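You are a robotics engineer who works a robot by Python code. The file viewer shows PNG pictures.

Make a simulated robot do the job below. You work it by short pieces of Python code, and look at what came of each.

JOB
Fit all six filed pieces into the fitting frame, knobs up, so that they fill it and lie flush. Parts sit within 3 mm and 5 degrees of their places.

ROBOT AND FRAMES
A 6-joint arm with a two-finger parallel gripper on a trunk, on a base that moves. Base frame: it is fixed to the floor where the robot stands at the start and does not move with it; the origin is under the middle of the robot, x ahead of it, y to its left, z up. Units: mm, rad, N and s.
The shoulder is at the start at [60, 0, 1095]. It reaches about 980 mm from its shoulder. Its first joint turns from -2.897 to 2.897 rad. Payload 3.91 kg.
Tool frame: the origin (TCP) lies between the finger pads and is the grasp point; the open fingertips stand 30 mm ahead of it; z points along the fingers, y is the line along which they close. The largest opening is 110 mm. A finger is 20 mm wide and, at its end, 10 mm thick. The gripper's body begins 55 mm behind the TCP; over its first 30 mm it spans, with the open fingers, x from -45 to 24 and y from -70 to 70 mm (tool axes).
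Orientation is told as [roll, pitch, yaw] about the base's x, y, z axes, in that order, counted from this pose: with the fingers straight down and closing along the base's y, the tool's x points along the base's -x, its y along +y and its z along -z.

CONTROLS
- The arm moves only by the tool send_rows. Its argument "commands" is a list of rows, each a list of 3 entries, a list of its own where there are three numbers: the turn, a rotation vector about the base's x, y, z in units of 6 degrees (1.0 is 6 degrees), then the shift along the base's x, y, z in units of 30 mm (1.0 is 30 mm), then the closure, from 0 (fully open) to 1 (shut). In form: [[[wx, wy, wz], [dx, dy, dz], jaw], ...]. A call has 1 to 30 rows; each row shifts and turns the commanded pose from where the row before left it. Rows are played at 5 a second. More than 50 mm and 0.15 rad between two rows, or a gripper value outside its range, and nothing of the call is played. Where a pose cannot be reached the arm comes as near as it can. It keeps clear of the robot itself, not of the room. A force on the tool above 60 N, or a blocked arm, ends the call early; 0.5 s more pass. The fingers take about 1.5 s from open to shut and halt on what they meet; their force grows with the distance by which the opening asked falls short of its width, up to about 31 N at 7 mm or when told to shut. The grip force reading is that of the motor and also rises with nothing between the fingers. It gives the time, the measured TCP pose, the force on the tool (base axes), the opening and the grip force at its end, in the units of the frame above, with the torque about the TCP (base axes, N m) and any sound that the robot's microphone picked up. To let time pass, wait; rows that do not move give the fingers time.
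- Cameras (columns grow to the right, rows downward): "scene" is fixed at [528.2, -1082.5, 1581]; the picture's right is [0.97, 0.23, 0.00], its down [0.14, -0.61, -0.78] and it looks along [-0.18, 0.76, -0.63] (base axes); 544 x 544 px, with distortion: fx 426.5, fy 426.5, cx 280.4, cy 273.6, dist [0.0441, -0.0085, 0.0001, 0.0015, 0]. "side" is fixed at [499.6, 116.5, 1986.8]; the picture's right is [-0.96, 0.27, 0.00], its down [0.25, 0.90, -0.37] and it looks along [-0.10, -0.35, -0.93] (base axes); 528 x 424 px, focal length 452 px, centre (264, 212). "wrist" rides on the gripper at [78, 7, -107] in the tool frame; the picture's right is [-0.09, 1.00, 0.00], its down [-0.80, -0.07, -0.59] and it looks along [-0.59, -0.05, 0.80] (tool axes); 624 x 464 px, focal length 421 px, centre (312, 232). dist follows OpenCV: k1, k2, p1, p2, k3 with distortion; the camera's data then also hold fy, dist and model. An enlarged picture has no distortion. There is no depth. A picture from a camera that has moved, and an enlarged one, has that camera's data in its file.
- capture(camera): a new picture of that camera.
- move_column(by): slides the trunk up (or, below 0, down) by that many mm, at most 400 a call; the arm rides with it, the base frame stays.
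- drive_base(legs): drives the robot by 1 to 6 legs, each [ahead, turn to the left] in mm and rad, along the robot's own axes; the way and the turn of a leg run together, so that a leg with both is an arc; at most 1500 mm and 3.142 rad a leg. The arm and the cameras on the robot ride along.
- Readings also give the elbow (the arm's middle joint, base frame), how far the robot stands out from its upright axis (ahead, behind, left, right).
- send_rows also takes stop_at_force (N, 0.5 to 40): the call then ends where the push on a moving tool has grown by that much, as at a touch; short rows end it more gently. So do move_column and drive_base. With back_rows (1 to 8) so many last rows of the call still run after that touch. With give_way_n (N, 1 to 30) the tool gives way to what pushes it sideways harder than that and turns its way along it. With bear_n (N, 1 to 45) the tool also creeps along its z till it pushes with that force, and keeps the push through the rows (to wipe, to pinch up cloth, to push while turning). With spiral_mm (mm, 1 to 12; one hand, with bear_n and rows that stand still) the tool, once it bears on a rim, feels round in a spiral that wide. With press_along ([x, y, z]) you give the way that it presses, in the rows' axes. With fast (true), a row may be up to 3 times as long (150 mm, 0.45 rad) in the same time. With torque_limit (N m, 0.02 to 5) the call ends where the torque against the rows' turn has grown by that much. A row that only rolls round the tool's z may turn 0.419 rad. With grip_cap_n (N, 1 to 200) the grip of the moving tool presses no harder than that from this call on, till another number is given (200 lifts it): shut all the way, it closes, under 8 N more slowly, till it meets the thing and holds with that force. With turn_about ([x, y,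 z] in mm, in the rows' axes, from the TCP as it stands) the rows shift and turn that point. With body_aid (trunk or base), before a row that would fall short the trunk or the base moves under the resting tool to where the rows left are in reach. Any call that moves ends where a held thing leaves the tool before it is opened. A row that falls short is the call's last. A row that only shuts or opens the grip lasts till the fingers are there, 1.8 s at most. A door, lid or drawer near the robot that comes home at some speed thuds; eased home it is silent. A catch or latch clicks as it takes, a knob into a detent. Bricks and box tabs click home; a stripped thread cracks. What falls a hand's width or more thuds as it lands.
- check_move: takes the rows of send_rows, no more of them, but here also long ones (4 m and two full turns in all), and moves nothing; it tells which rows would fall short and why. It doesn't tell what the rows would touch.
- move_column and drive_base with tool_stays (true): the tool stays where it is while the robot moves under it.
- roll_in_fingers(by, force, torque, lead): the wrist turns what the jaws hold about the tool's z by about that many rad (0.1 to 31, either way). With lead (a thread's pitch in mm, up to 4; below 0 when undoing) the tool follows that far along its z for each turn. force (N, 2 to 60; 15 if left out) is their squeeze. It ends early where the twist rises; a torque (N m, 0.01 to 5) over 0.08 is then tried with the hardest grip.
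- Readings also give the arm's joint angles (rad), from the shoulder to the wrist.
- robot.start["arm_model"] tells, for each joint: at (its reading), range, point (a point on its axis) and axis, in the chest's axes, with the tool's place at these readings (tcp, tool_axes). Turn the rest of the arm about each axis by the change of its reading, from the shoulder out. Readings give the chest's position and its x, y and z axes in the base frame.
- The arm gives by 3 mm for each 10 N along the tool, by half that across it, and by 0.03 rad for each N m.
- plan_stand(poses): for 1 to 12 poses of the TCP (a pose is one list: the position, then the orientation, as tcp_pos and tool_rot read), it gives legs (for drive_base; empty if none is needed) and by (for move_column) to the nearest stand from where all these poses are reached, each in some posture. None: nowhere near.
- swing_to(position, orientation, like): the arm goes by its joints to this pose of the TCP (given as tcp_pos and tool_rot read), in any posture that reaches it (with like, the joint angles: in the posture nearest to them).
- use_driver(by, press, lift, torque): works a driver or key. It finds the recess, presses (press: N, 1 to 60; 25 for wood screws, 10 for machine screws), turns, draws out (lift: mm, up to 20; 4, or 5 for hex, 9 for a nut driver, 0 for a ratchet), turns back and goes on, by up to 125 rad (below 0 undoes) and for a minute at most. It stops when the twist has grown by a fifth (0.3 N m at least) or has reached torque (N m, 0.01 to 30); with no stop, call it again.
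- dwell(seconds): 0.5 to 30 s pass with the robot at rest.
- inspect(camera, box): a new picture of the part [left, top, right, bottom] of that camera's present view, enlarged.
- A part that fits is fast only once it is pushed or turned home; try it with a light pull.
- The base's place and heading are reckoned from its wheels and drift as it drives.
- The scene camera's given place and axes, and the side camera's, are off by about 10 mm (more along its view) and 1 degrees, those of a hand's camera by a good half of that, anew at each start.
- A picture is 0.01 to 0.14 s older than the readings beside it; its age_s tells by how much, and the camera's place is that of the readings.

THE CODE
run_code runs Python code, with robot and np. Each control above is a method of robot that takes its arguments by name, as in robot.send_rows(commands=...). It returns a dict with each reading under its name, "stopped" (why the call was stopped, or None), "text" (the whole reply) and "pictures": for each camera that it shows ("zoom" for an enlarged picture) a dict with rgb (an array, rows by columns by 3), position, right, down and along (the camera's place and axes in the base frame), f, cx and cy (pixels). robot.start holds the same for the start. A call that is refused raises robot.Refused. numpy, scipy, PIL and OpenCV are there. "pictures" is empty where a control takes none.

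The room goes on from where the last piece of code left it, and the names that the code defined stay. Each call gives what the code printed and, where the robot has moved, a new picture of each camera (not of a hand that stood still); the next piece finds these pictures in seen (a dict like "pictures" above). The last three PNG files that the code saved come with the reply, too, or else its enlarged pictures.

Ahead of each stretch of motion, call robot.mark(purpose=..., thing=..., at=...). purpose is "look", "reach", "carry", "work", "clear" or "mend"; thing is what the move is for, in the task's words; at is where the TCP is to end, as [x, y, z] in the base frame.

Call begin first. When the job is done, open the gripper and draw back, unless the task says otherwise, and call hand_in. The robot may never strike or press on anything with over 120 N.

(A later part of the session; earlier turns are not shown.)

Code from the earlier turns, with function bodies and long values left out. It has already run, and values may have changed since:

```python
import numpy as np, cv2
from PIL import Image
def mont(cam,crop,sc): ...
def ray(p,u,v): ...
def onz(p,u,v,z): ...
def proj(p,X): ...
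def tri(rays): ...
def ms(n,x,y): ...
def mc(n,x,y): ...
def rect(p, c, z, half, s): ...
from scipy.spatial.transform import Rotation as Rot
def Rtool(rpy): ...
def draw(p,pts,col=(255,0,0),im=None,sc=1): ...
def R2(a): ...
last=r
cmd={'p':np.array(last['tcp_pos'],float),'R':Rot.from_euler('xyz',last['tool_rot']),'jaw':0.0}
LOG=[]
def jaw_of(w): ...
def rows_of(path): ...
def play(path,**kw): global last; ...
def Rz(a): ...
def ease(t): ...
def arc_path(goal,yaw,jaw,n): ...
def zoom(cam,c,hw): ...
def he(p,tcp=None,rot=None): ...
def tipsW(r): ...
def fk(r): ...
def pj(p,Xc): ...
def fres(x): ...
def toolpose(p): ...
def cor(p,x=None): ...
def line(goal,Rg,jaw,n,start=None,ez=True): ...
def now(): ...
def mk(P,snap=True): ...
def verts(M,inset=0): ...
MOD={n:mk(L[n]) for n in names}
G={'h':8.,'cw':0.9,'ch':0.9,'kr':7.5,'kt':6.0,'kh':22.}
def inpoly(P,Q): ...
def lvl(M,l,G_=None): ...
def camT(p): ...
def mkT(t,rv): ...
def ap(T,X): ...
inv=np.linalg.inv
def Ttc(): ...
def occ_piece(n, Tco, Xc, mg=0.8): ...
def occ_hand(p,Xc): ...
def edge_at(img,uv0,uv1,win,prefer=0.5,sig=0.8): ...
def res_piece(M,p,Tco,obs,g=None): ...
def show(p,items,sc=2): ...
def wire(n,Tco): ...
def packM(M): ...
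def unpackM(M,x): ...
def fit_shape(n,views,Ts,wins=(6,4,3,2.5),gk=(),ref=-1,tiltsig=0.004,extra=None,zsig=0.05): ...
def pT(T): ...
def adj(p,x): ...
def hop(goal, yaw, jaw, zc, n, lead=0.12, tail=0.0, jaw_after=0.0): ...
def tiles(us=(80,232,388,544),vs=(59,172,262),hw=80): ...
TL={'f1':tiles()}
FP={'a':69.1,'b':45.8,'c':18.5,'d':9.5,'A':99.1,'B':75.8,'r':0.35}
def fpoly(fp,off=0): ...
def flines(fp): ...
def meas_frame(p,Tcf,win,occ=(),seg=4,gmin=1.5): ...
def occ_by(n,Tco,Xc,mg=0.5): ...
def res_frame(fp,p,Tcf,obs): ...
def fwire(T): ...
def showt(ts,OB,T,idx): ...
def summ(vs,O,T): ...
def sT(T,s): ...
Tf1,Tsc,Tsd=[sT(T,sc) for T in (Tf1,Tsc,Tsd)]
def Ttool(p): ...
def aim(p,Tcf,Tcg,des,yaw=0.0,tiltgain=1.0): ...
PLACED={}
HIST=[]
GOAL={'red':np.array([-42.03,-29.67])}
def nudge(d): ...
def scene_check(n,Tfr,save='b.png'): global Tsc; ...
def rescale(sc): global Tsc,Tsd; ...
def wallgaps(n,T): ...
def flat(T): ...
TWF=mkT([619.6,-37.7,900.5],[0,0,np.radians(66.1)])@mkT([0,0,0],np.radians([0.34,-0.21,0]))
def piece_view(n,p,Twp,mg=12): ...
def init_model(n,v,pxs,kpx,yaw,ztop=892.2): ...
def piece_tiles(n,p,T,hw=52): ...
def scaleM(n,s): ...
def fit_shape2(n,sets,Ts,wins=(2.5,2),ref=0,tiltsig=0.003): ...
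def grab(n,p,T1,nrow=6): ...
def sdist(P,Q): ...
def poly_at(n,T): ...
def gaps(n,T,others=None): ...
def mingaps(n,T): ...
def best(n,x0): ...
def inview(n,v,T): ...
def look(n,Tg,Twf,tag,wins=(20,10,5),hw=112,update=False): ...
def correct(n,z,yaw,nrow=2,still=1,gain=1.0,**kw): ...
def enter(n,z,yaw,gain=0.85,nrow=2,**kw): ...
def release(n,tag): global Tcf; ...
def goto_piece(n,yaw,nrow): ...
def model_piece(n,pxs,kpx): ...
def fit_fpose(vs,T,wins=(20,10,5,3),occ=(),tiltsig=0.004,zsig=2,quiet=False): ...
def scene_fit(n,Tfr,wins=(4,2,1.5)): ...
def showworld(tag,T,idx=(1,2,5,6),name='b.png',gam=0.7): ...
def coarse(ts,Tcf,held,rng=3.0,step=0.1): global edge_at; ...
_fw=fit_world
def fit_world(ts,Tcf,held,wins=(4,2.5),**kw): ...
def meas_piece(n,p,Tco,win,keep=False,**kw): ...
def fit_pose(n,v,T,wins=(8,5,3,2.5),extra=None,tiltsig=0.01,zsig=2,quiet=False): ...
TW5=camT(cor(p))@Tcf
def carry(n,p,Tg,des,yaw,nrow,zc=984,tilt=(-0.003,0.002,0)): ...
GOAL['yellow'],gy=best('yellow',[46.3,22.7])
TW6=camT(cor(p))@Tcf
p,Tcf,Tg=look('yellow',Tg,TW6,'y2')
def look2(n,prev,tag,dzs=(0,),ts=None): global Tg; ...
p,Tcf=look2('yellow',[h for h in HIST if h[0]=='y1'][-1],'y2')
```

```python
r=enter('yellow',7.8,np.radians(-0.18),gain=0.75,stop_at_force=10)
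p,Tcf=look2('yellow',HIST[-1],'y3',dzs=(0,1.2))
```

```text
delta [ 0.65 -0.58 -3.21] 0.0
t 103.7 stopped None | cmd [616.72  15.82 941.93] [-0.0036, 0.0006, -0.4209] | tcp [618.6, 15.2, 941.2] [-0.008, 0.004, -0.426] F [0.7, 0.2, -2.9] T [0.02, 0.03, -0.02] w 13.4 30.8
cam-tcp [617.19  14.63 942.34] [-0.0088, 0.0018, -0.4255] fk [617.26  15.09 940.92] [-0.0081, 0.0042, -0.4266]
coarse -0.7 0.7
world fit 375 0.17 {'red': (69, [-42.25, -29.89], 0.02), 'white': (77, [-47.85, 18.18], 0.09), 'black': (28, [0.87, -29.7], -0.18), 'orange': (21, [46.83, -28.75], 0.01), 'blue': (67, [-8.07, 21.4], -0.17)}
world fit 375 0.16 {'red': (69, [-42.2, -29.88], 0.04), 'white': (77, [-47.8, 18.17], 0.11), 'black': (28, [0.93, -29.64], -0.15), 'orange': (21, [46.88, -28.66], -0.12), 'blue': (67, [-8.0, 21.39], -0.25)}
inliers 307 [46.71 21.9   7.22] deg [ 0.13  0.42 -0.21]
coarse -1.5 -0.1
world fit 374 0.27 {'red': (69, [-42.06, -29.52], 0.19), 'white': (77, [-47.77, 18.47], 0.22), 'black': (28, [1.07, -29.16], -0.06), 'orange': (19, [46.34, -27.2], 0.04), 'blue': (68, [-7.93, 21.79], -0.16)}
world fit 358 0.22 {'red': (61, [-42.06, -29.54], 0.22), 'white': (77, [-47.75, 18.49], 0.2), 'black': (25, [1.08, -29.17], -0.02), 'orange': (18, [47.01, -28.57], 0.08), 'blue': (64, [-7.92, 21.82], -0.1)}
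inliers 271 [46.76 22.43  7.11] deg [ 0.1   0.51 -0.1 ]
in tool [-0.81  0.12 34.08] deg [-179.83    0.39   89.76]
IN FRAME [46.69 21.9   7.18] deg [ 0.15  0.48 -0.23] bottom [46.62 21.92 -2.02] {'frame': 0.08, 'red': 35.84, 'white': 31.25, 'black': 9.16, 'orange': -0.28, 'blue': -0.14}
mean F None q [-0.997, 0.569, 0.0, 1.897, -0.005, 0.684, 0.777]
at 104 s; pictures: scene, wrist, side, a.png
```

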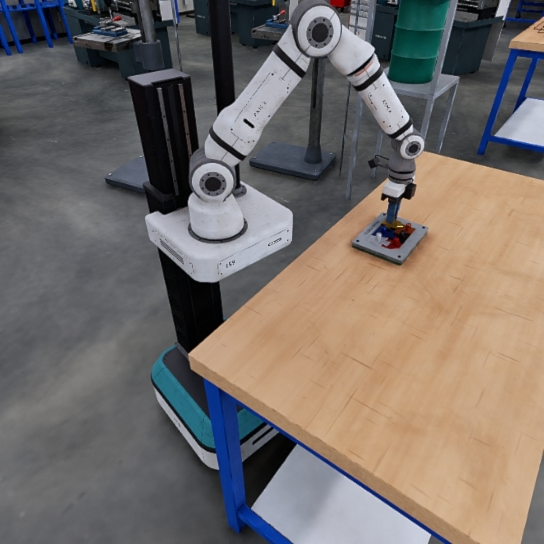

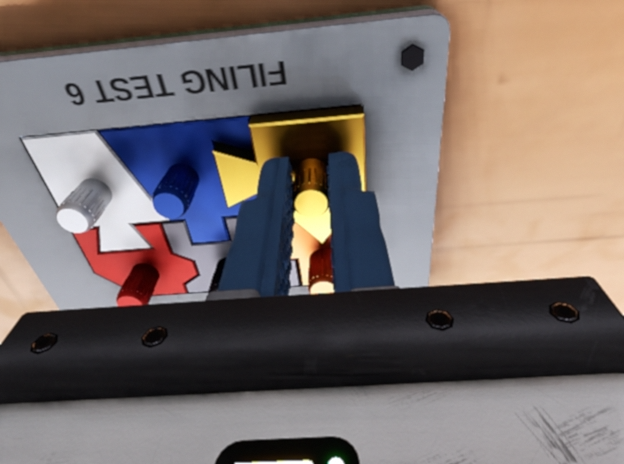

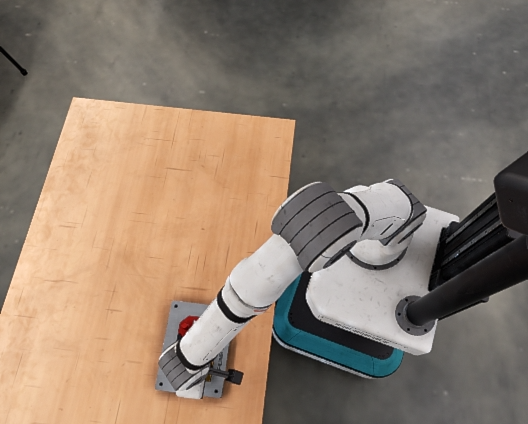

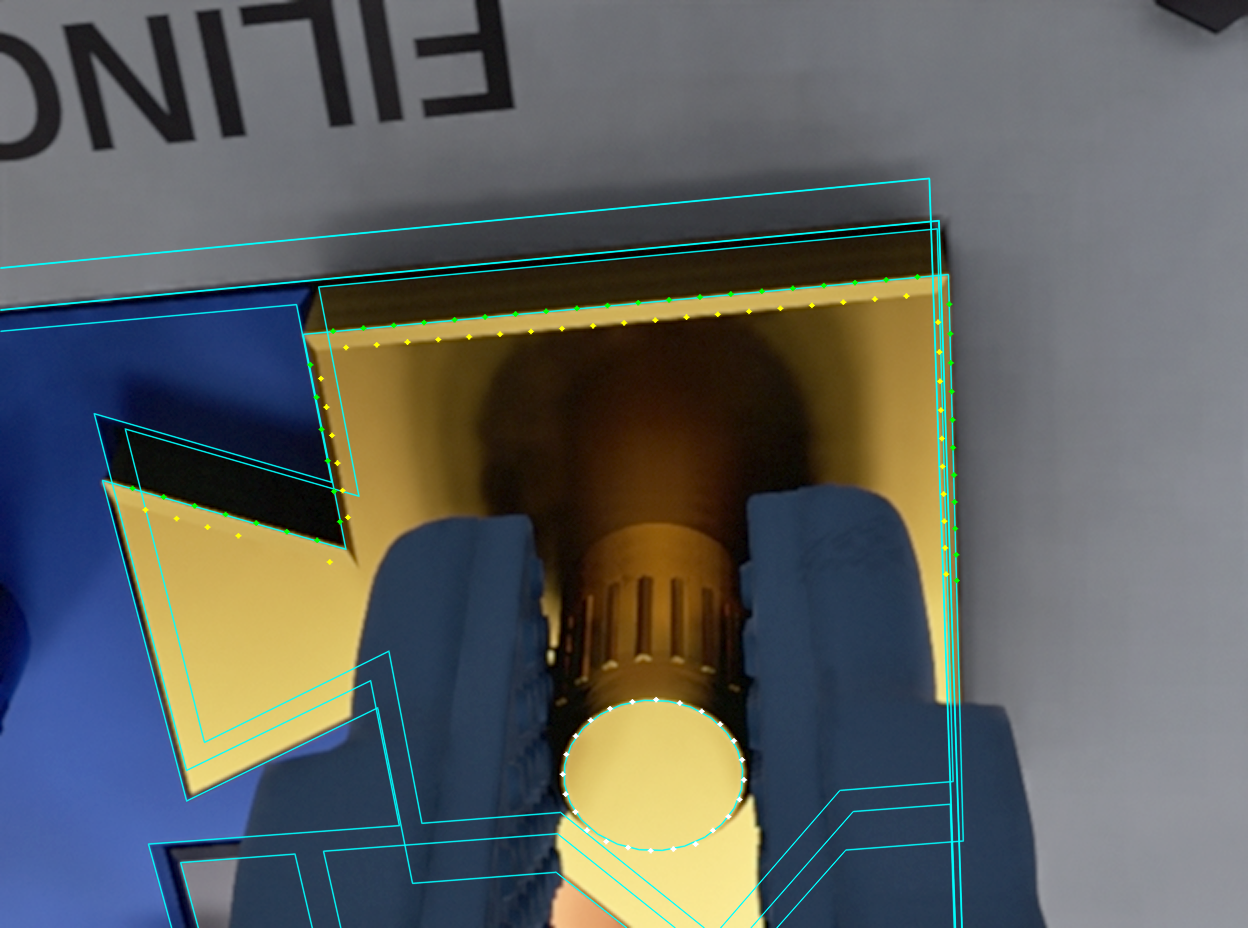

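```python
GOAL['yellow']=np.array([46.5,22.2])
r=correct('yellow',-1.4,np.radians(-0.2),nrow=3,still=2,stop_at_force=12)
p,Tcf=look2('yellow',HIST[-1],'y4',dzs=(1.4,))
```

```text
delta [-0.12  0.28 -8.58] 0.03
t 105.0 stopped None | cmd [616.41  15.82 933.35] [-0.0036, 0.0006, -0.4204] | tcp [618.3, 16.8, 934.0] [-0.006, 0.002, -0.424] F [-0.2, -1.3, -0.3] T [0.03, 0.0, -0.01] w 13.4 31.0
cam-tcp [618.29  15.29 934.7 ] [-0.0083, 0.0009, -0.4234] fk [617.73  15.33 934.45] [-0.0058, 0.0019, -0.4246]
coarse -0.2 0.2
world fit 371 0.2 {'red': (45, [-42.24, -29.9], 0.04), 'white': (69, [-47.83, 18.19], 0.08), 'black': (20, [0.85, -29.71], -0.22), 'orange': (20, [46.87, -28.77], -0.25), 'blue': (109, [-7.95, 21.17], -0.54)}
world fit 373 0.18 {'red': (45, [-42.17, -29.89], 0.08), 'white': (69, [-47.77, 18.18], 0.09), 'black': (20, [0.92, -29.66], -0.22), 'orange': (22, [46.91, -28.48], -0.29), 'blue': (109, [-7.88, 21.18], -0.54)}
inliers 303 [46.81 21.79 -0.14] deg [ 0.09  0.4  -0.2 ]
in tool [-0.91  0.11 34.07] deg [179.85   0.35  89.81]
IN FRAME [46.8  21.68 -0.13] deg [-0.23  0.45 -0.25] bottom [46.73 21.65 -9.33] {'frame': -0.04, 'red': 35.87, 'white': 31.26, 'black': 8.93, 'orange': -0.67, 'blue': -0.13}
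mean F [-0.52, 0.0, -0.24] q [-0.997, 0.581, 0.0, 1.899, -0.005, 0.667, 0.775]
at 105 s; pictures: scene, wrist, side, a.png
```

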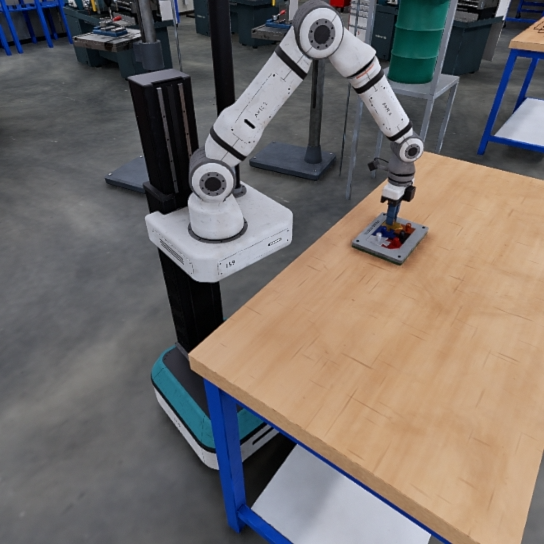

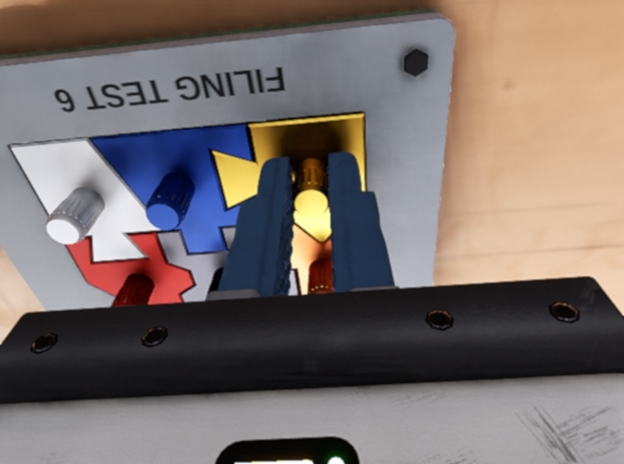

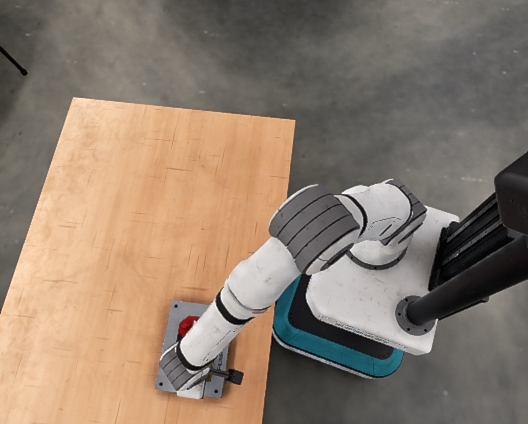

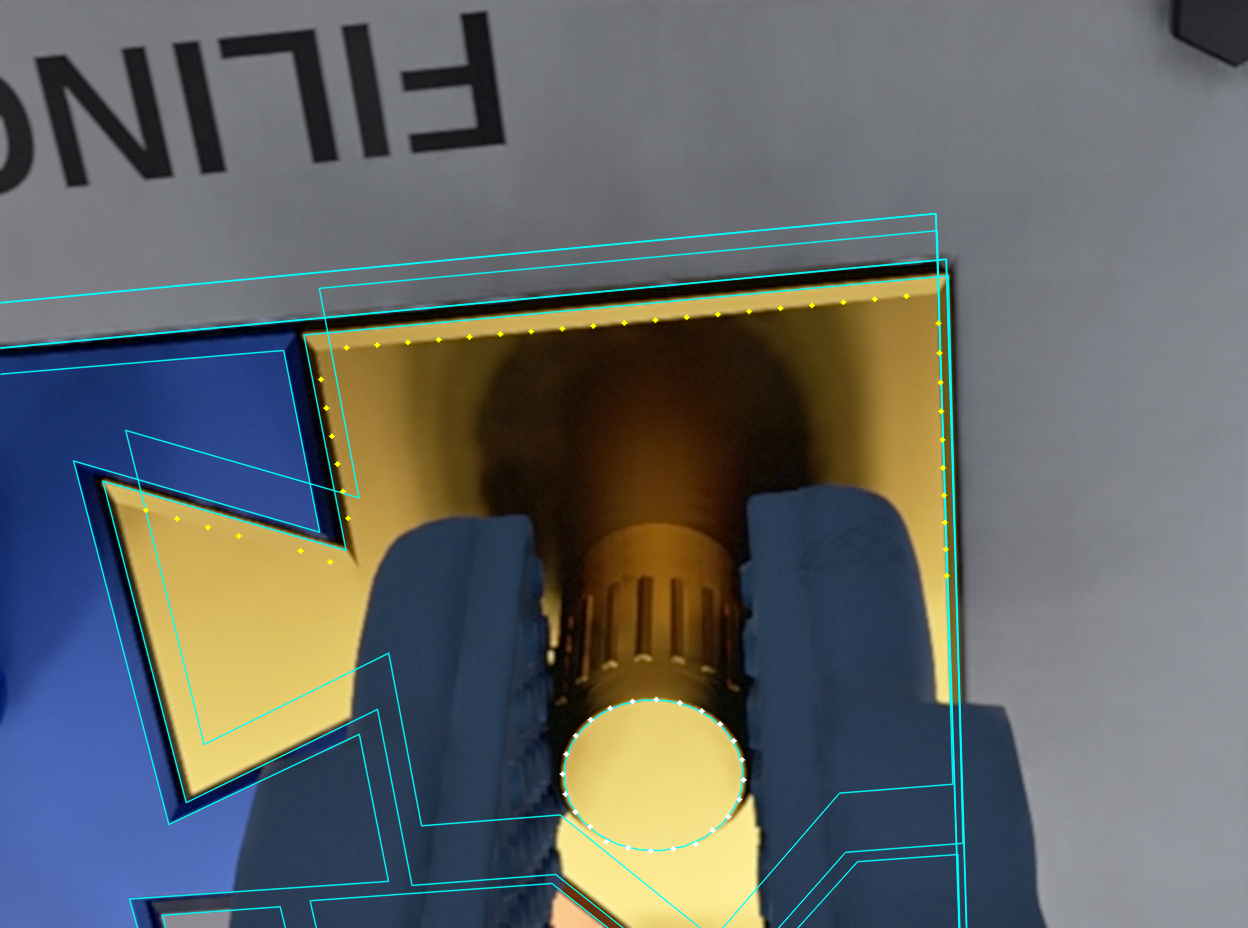

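```python
PLACED['yellow']=mkT([46.75,22.0,0.1],[0,0,np.radians(-0.2)]);PLACED['blue']=mkT([-7.92,21.17,0.1],[0,0,np.radians(-0.54)])
top=cmd['p']+[0,0,130]
robot.mark(purpose='clear',thing='yellow filed piece',at=[float(x) for x in top])
path=[(cmd['p'],cmd['R'],jaw_of(27))]+[(q,R_,jaw_of(27) if q[2]<cmd['p'][2]+50 else 0.0) for q,R_,_ in line(top,cmd['R'],0,10)]+[(top,cmd['R'],0.0)]
r=play(path);print(r['text']);p=now();ts=TL['end']=tiles()
T=inv(camT(cor(p)))@TWF
T,OF=fit_fpose(ts,coarse(ts,T,[]),occ=[(m,T@Q) for m,Q in PLACED.items()],wins=(8,5))
T,PL,OF,OP=fit_world(ts,T,[],update=True);T,PL,OF,OP=fit_world(ts,T,[],update=True)
c=pj(p,T[:3,3]);v=zoom('wrist',c,150)
Image.fromarray(show(v,[])).save('a.png')
Image.fromarray(show(zoom('scene',(390,238),45),[])).save('b.png')
Image.fromarray(show(zoom('scene',(390,238),45),[([wire(m,Tsc@Q)[2] for m,Q in PLACED.items()]+[ap(Tsc@Q,lvl(MOD[m],0)) for m,Q in PLACED.items()],[])],4)[450:1450,400:1800]).save('c.png')
```

```text
t 108.0 stopped None | cmd [ 616.41   15.82 1063.35] [-0.0036, 0.0006, -0.4204] | tcp [615.6, 14.6, 1063.3] [-0.003, 0.001, -0.423] F [0.3, -0.6, 0.2] T [0.0, 0.0, -0.03] w 109.7 0.1
time_s: 108.0
tcp_pos: [615.6, 14.6, 1063.3]
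tool_rot: [-0.003, 0.001, -0.423]
contact_force: [0.3, -0.6, 0.2]
wrist_torque: [0.0, 0.0, -0.03]
width: 109.7
grip_force: 0.1
joint angles: [-0.997, 0.377, 0.0, 1.817, -0.003, 0.949, 0.773]
elbow: [310.1, -95.1, 1454.1]
joints allow a turn about the tool's z of: [2.094, -3.665]
trunk travel left (down, up): [-520.0, 90.0]
robot x, y, heading: [91.0, -120.3, -0.655]
stands out: [390.0, 260.0, 494.0, 263.0]
chest position: [92.6, -119.9, 1094.4]
chest axes: [[0.7958, -0.6056, 0.0], [0.6056, 0.7958, 0.0], [0.0, 0.0, 1.0]]
cam-tcp [ 616.67   14.96 1063.56] [-0.0055, -0.0001, -0.4241] fk [ 615.27   14.58 1062.29] [-0.0026, -0.0005, -0.4247]
coarse 1.9 -0.5
frame n 207 med 0.4
coarse -0.1 -0.1
world fit 685 0.16 {'red': (68, [-42.29, -29.79], 0.0), 'white': (76, [-47.88, 18.29], 0.1), 'black': (75, [0.83, -29.64], -0.04), 'orange': (82, [46.79, -28.77], 0.0), 'blue': (73, [-8.05, 21.2], -0.53), 'yellow': (101, [46.66, 21.9], -0.08)}
coarse 0.0 -0.1
world fit 686 0.16 {'red': (68, [-42.29, -29.79], 0.0), 'white': (76, [-47.89, 18.29], 0.1), 'black': (75, [0.83, -29.64], -0.04), 'orange': (82, [46.79, -28.77], -0.0), 'blue': (73, [-8.05, 21.2], -0.53), 'yellow': (102, [46.66, 21.91], -0.09)}
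at 108 s; pictures: scene, wrist, side, a.png, b.png, c.png
```

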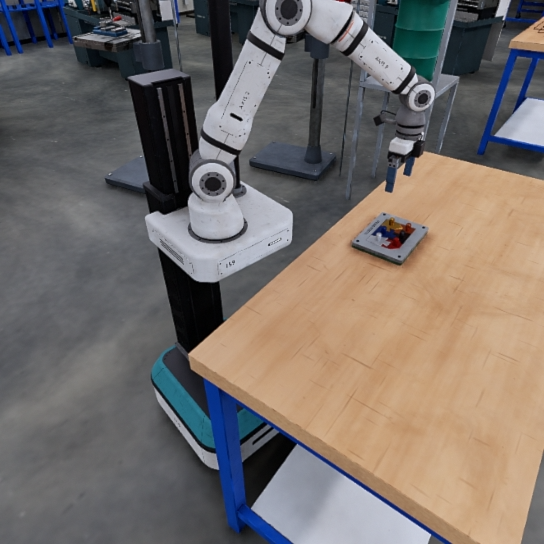

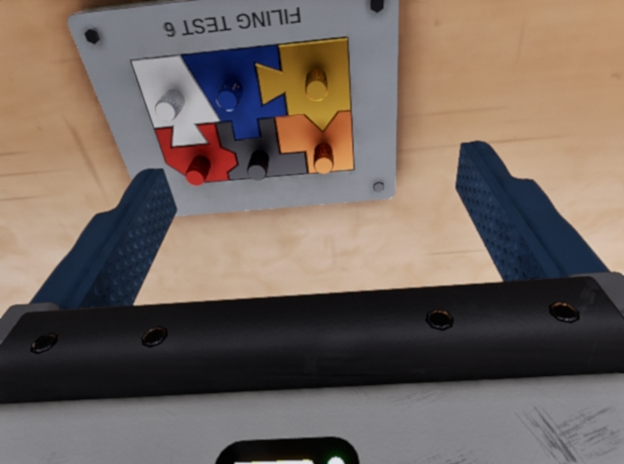

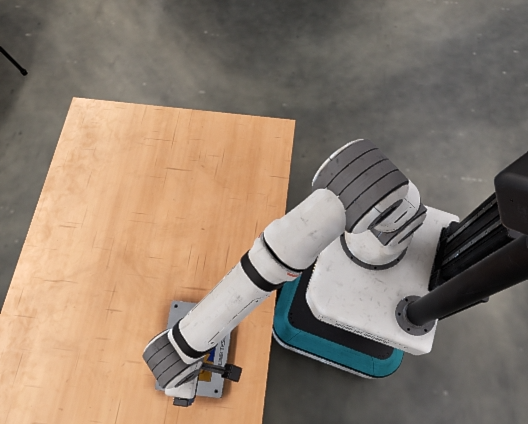

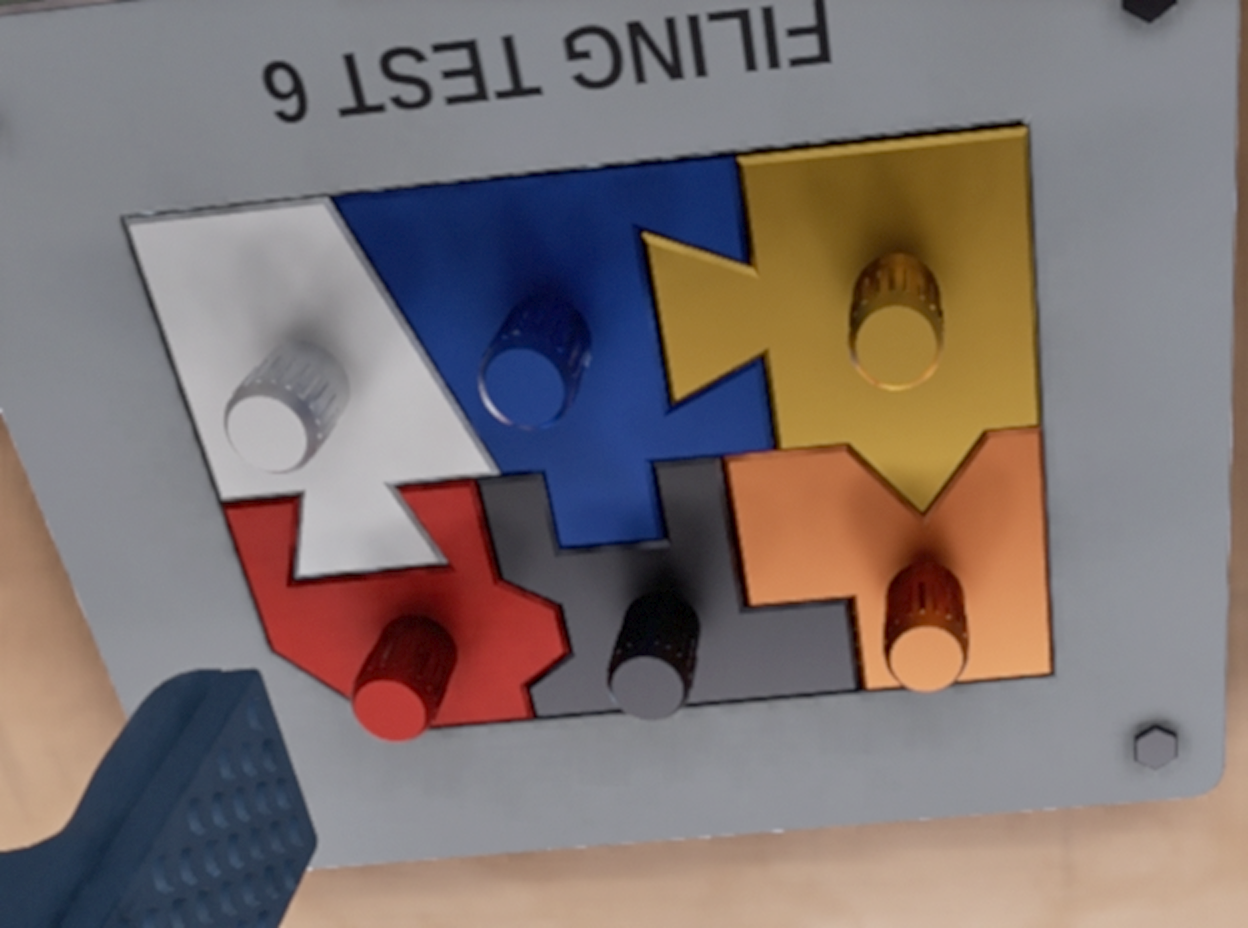

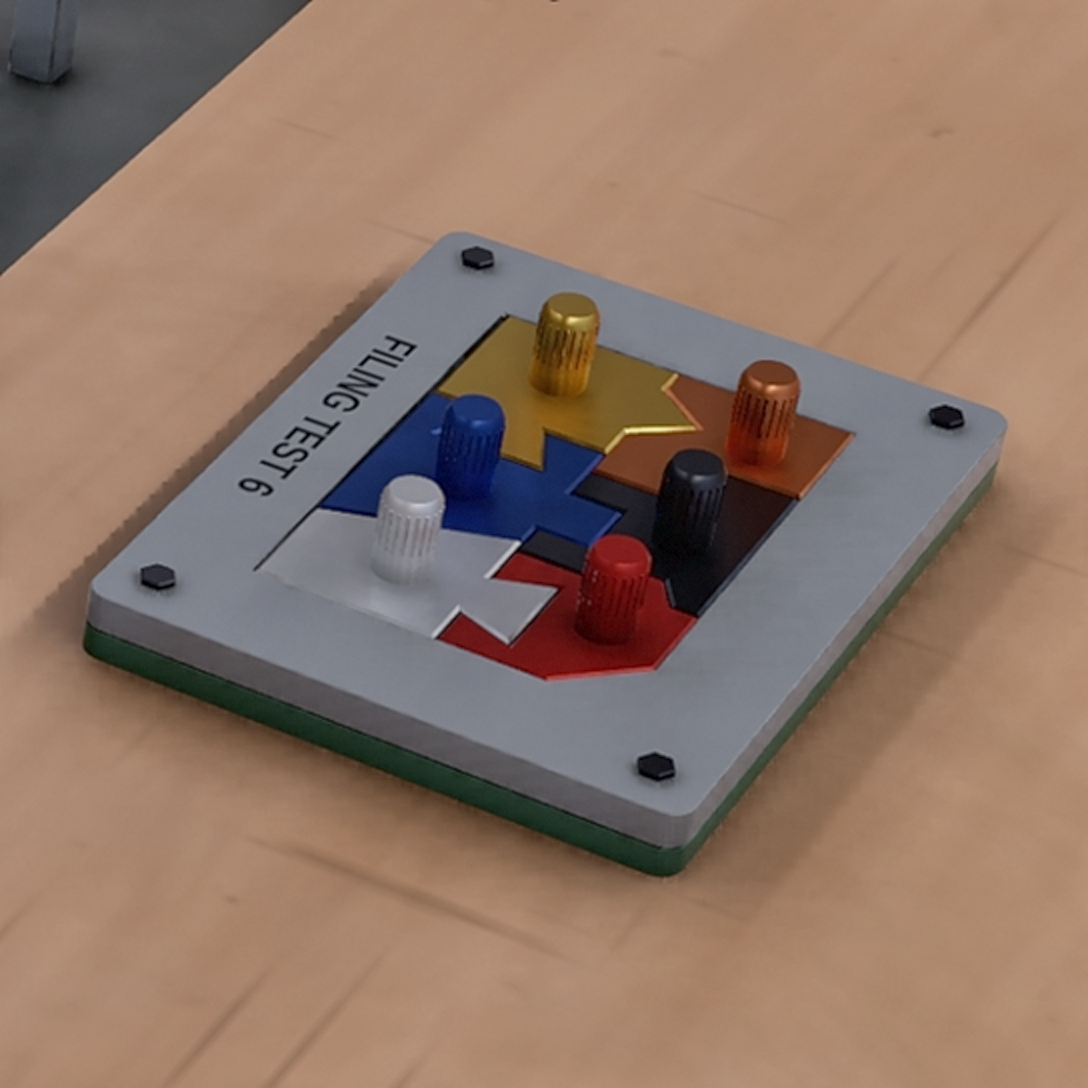

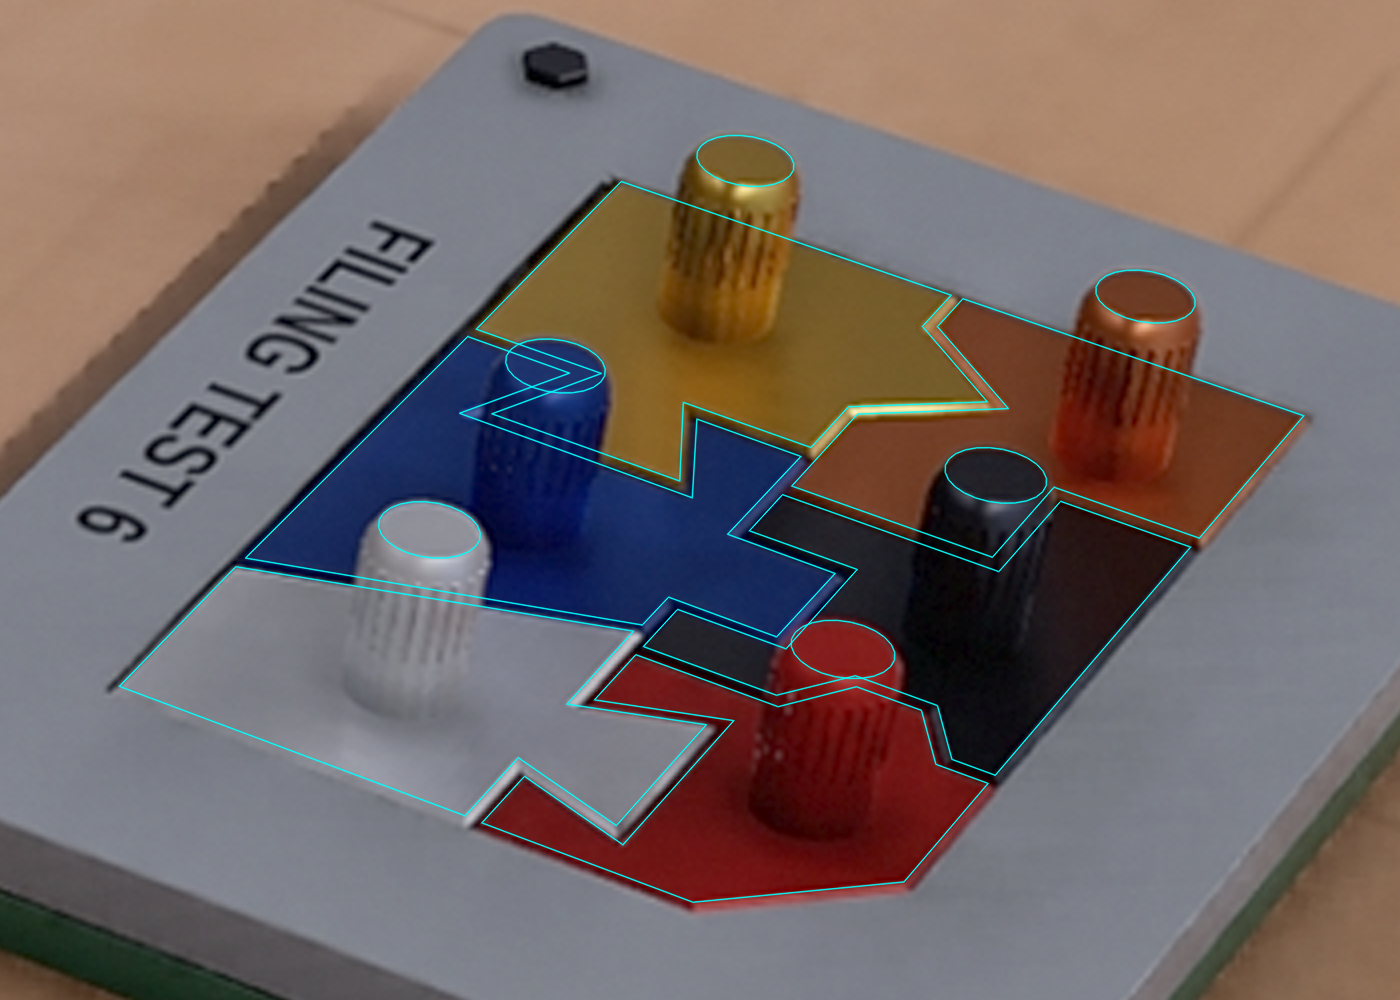

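Request:
hand_in()

```text
Handed in.
```

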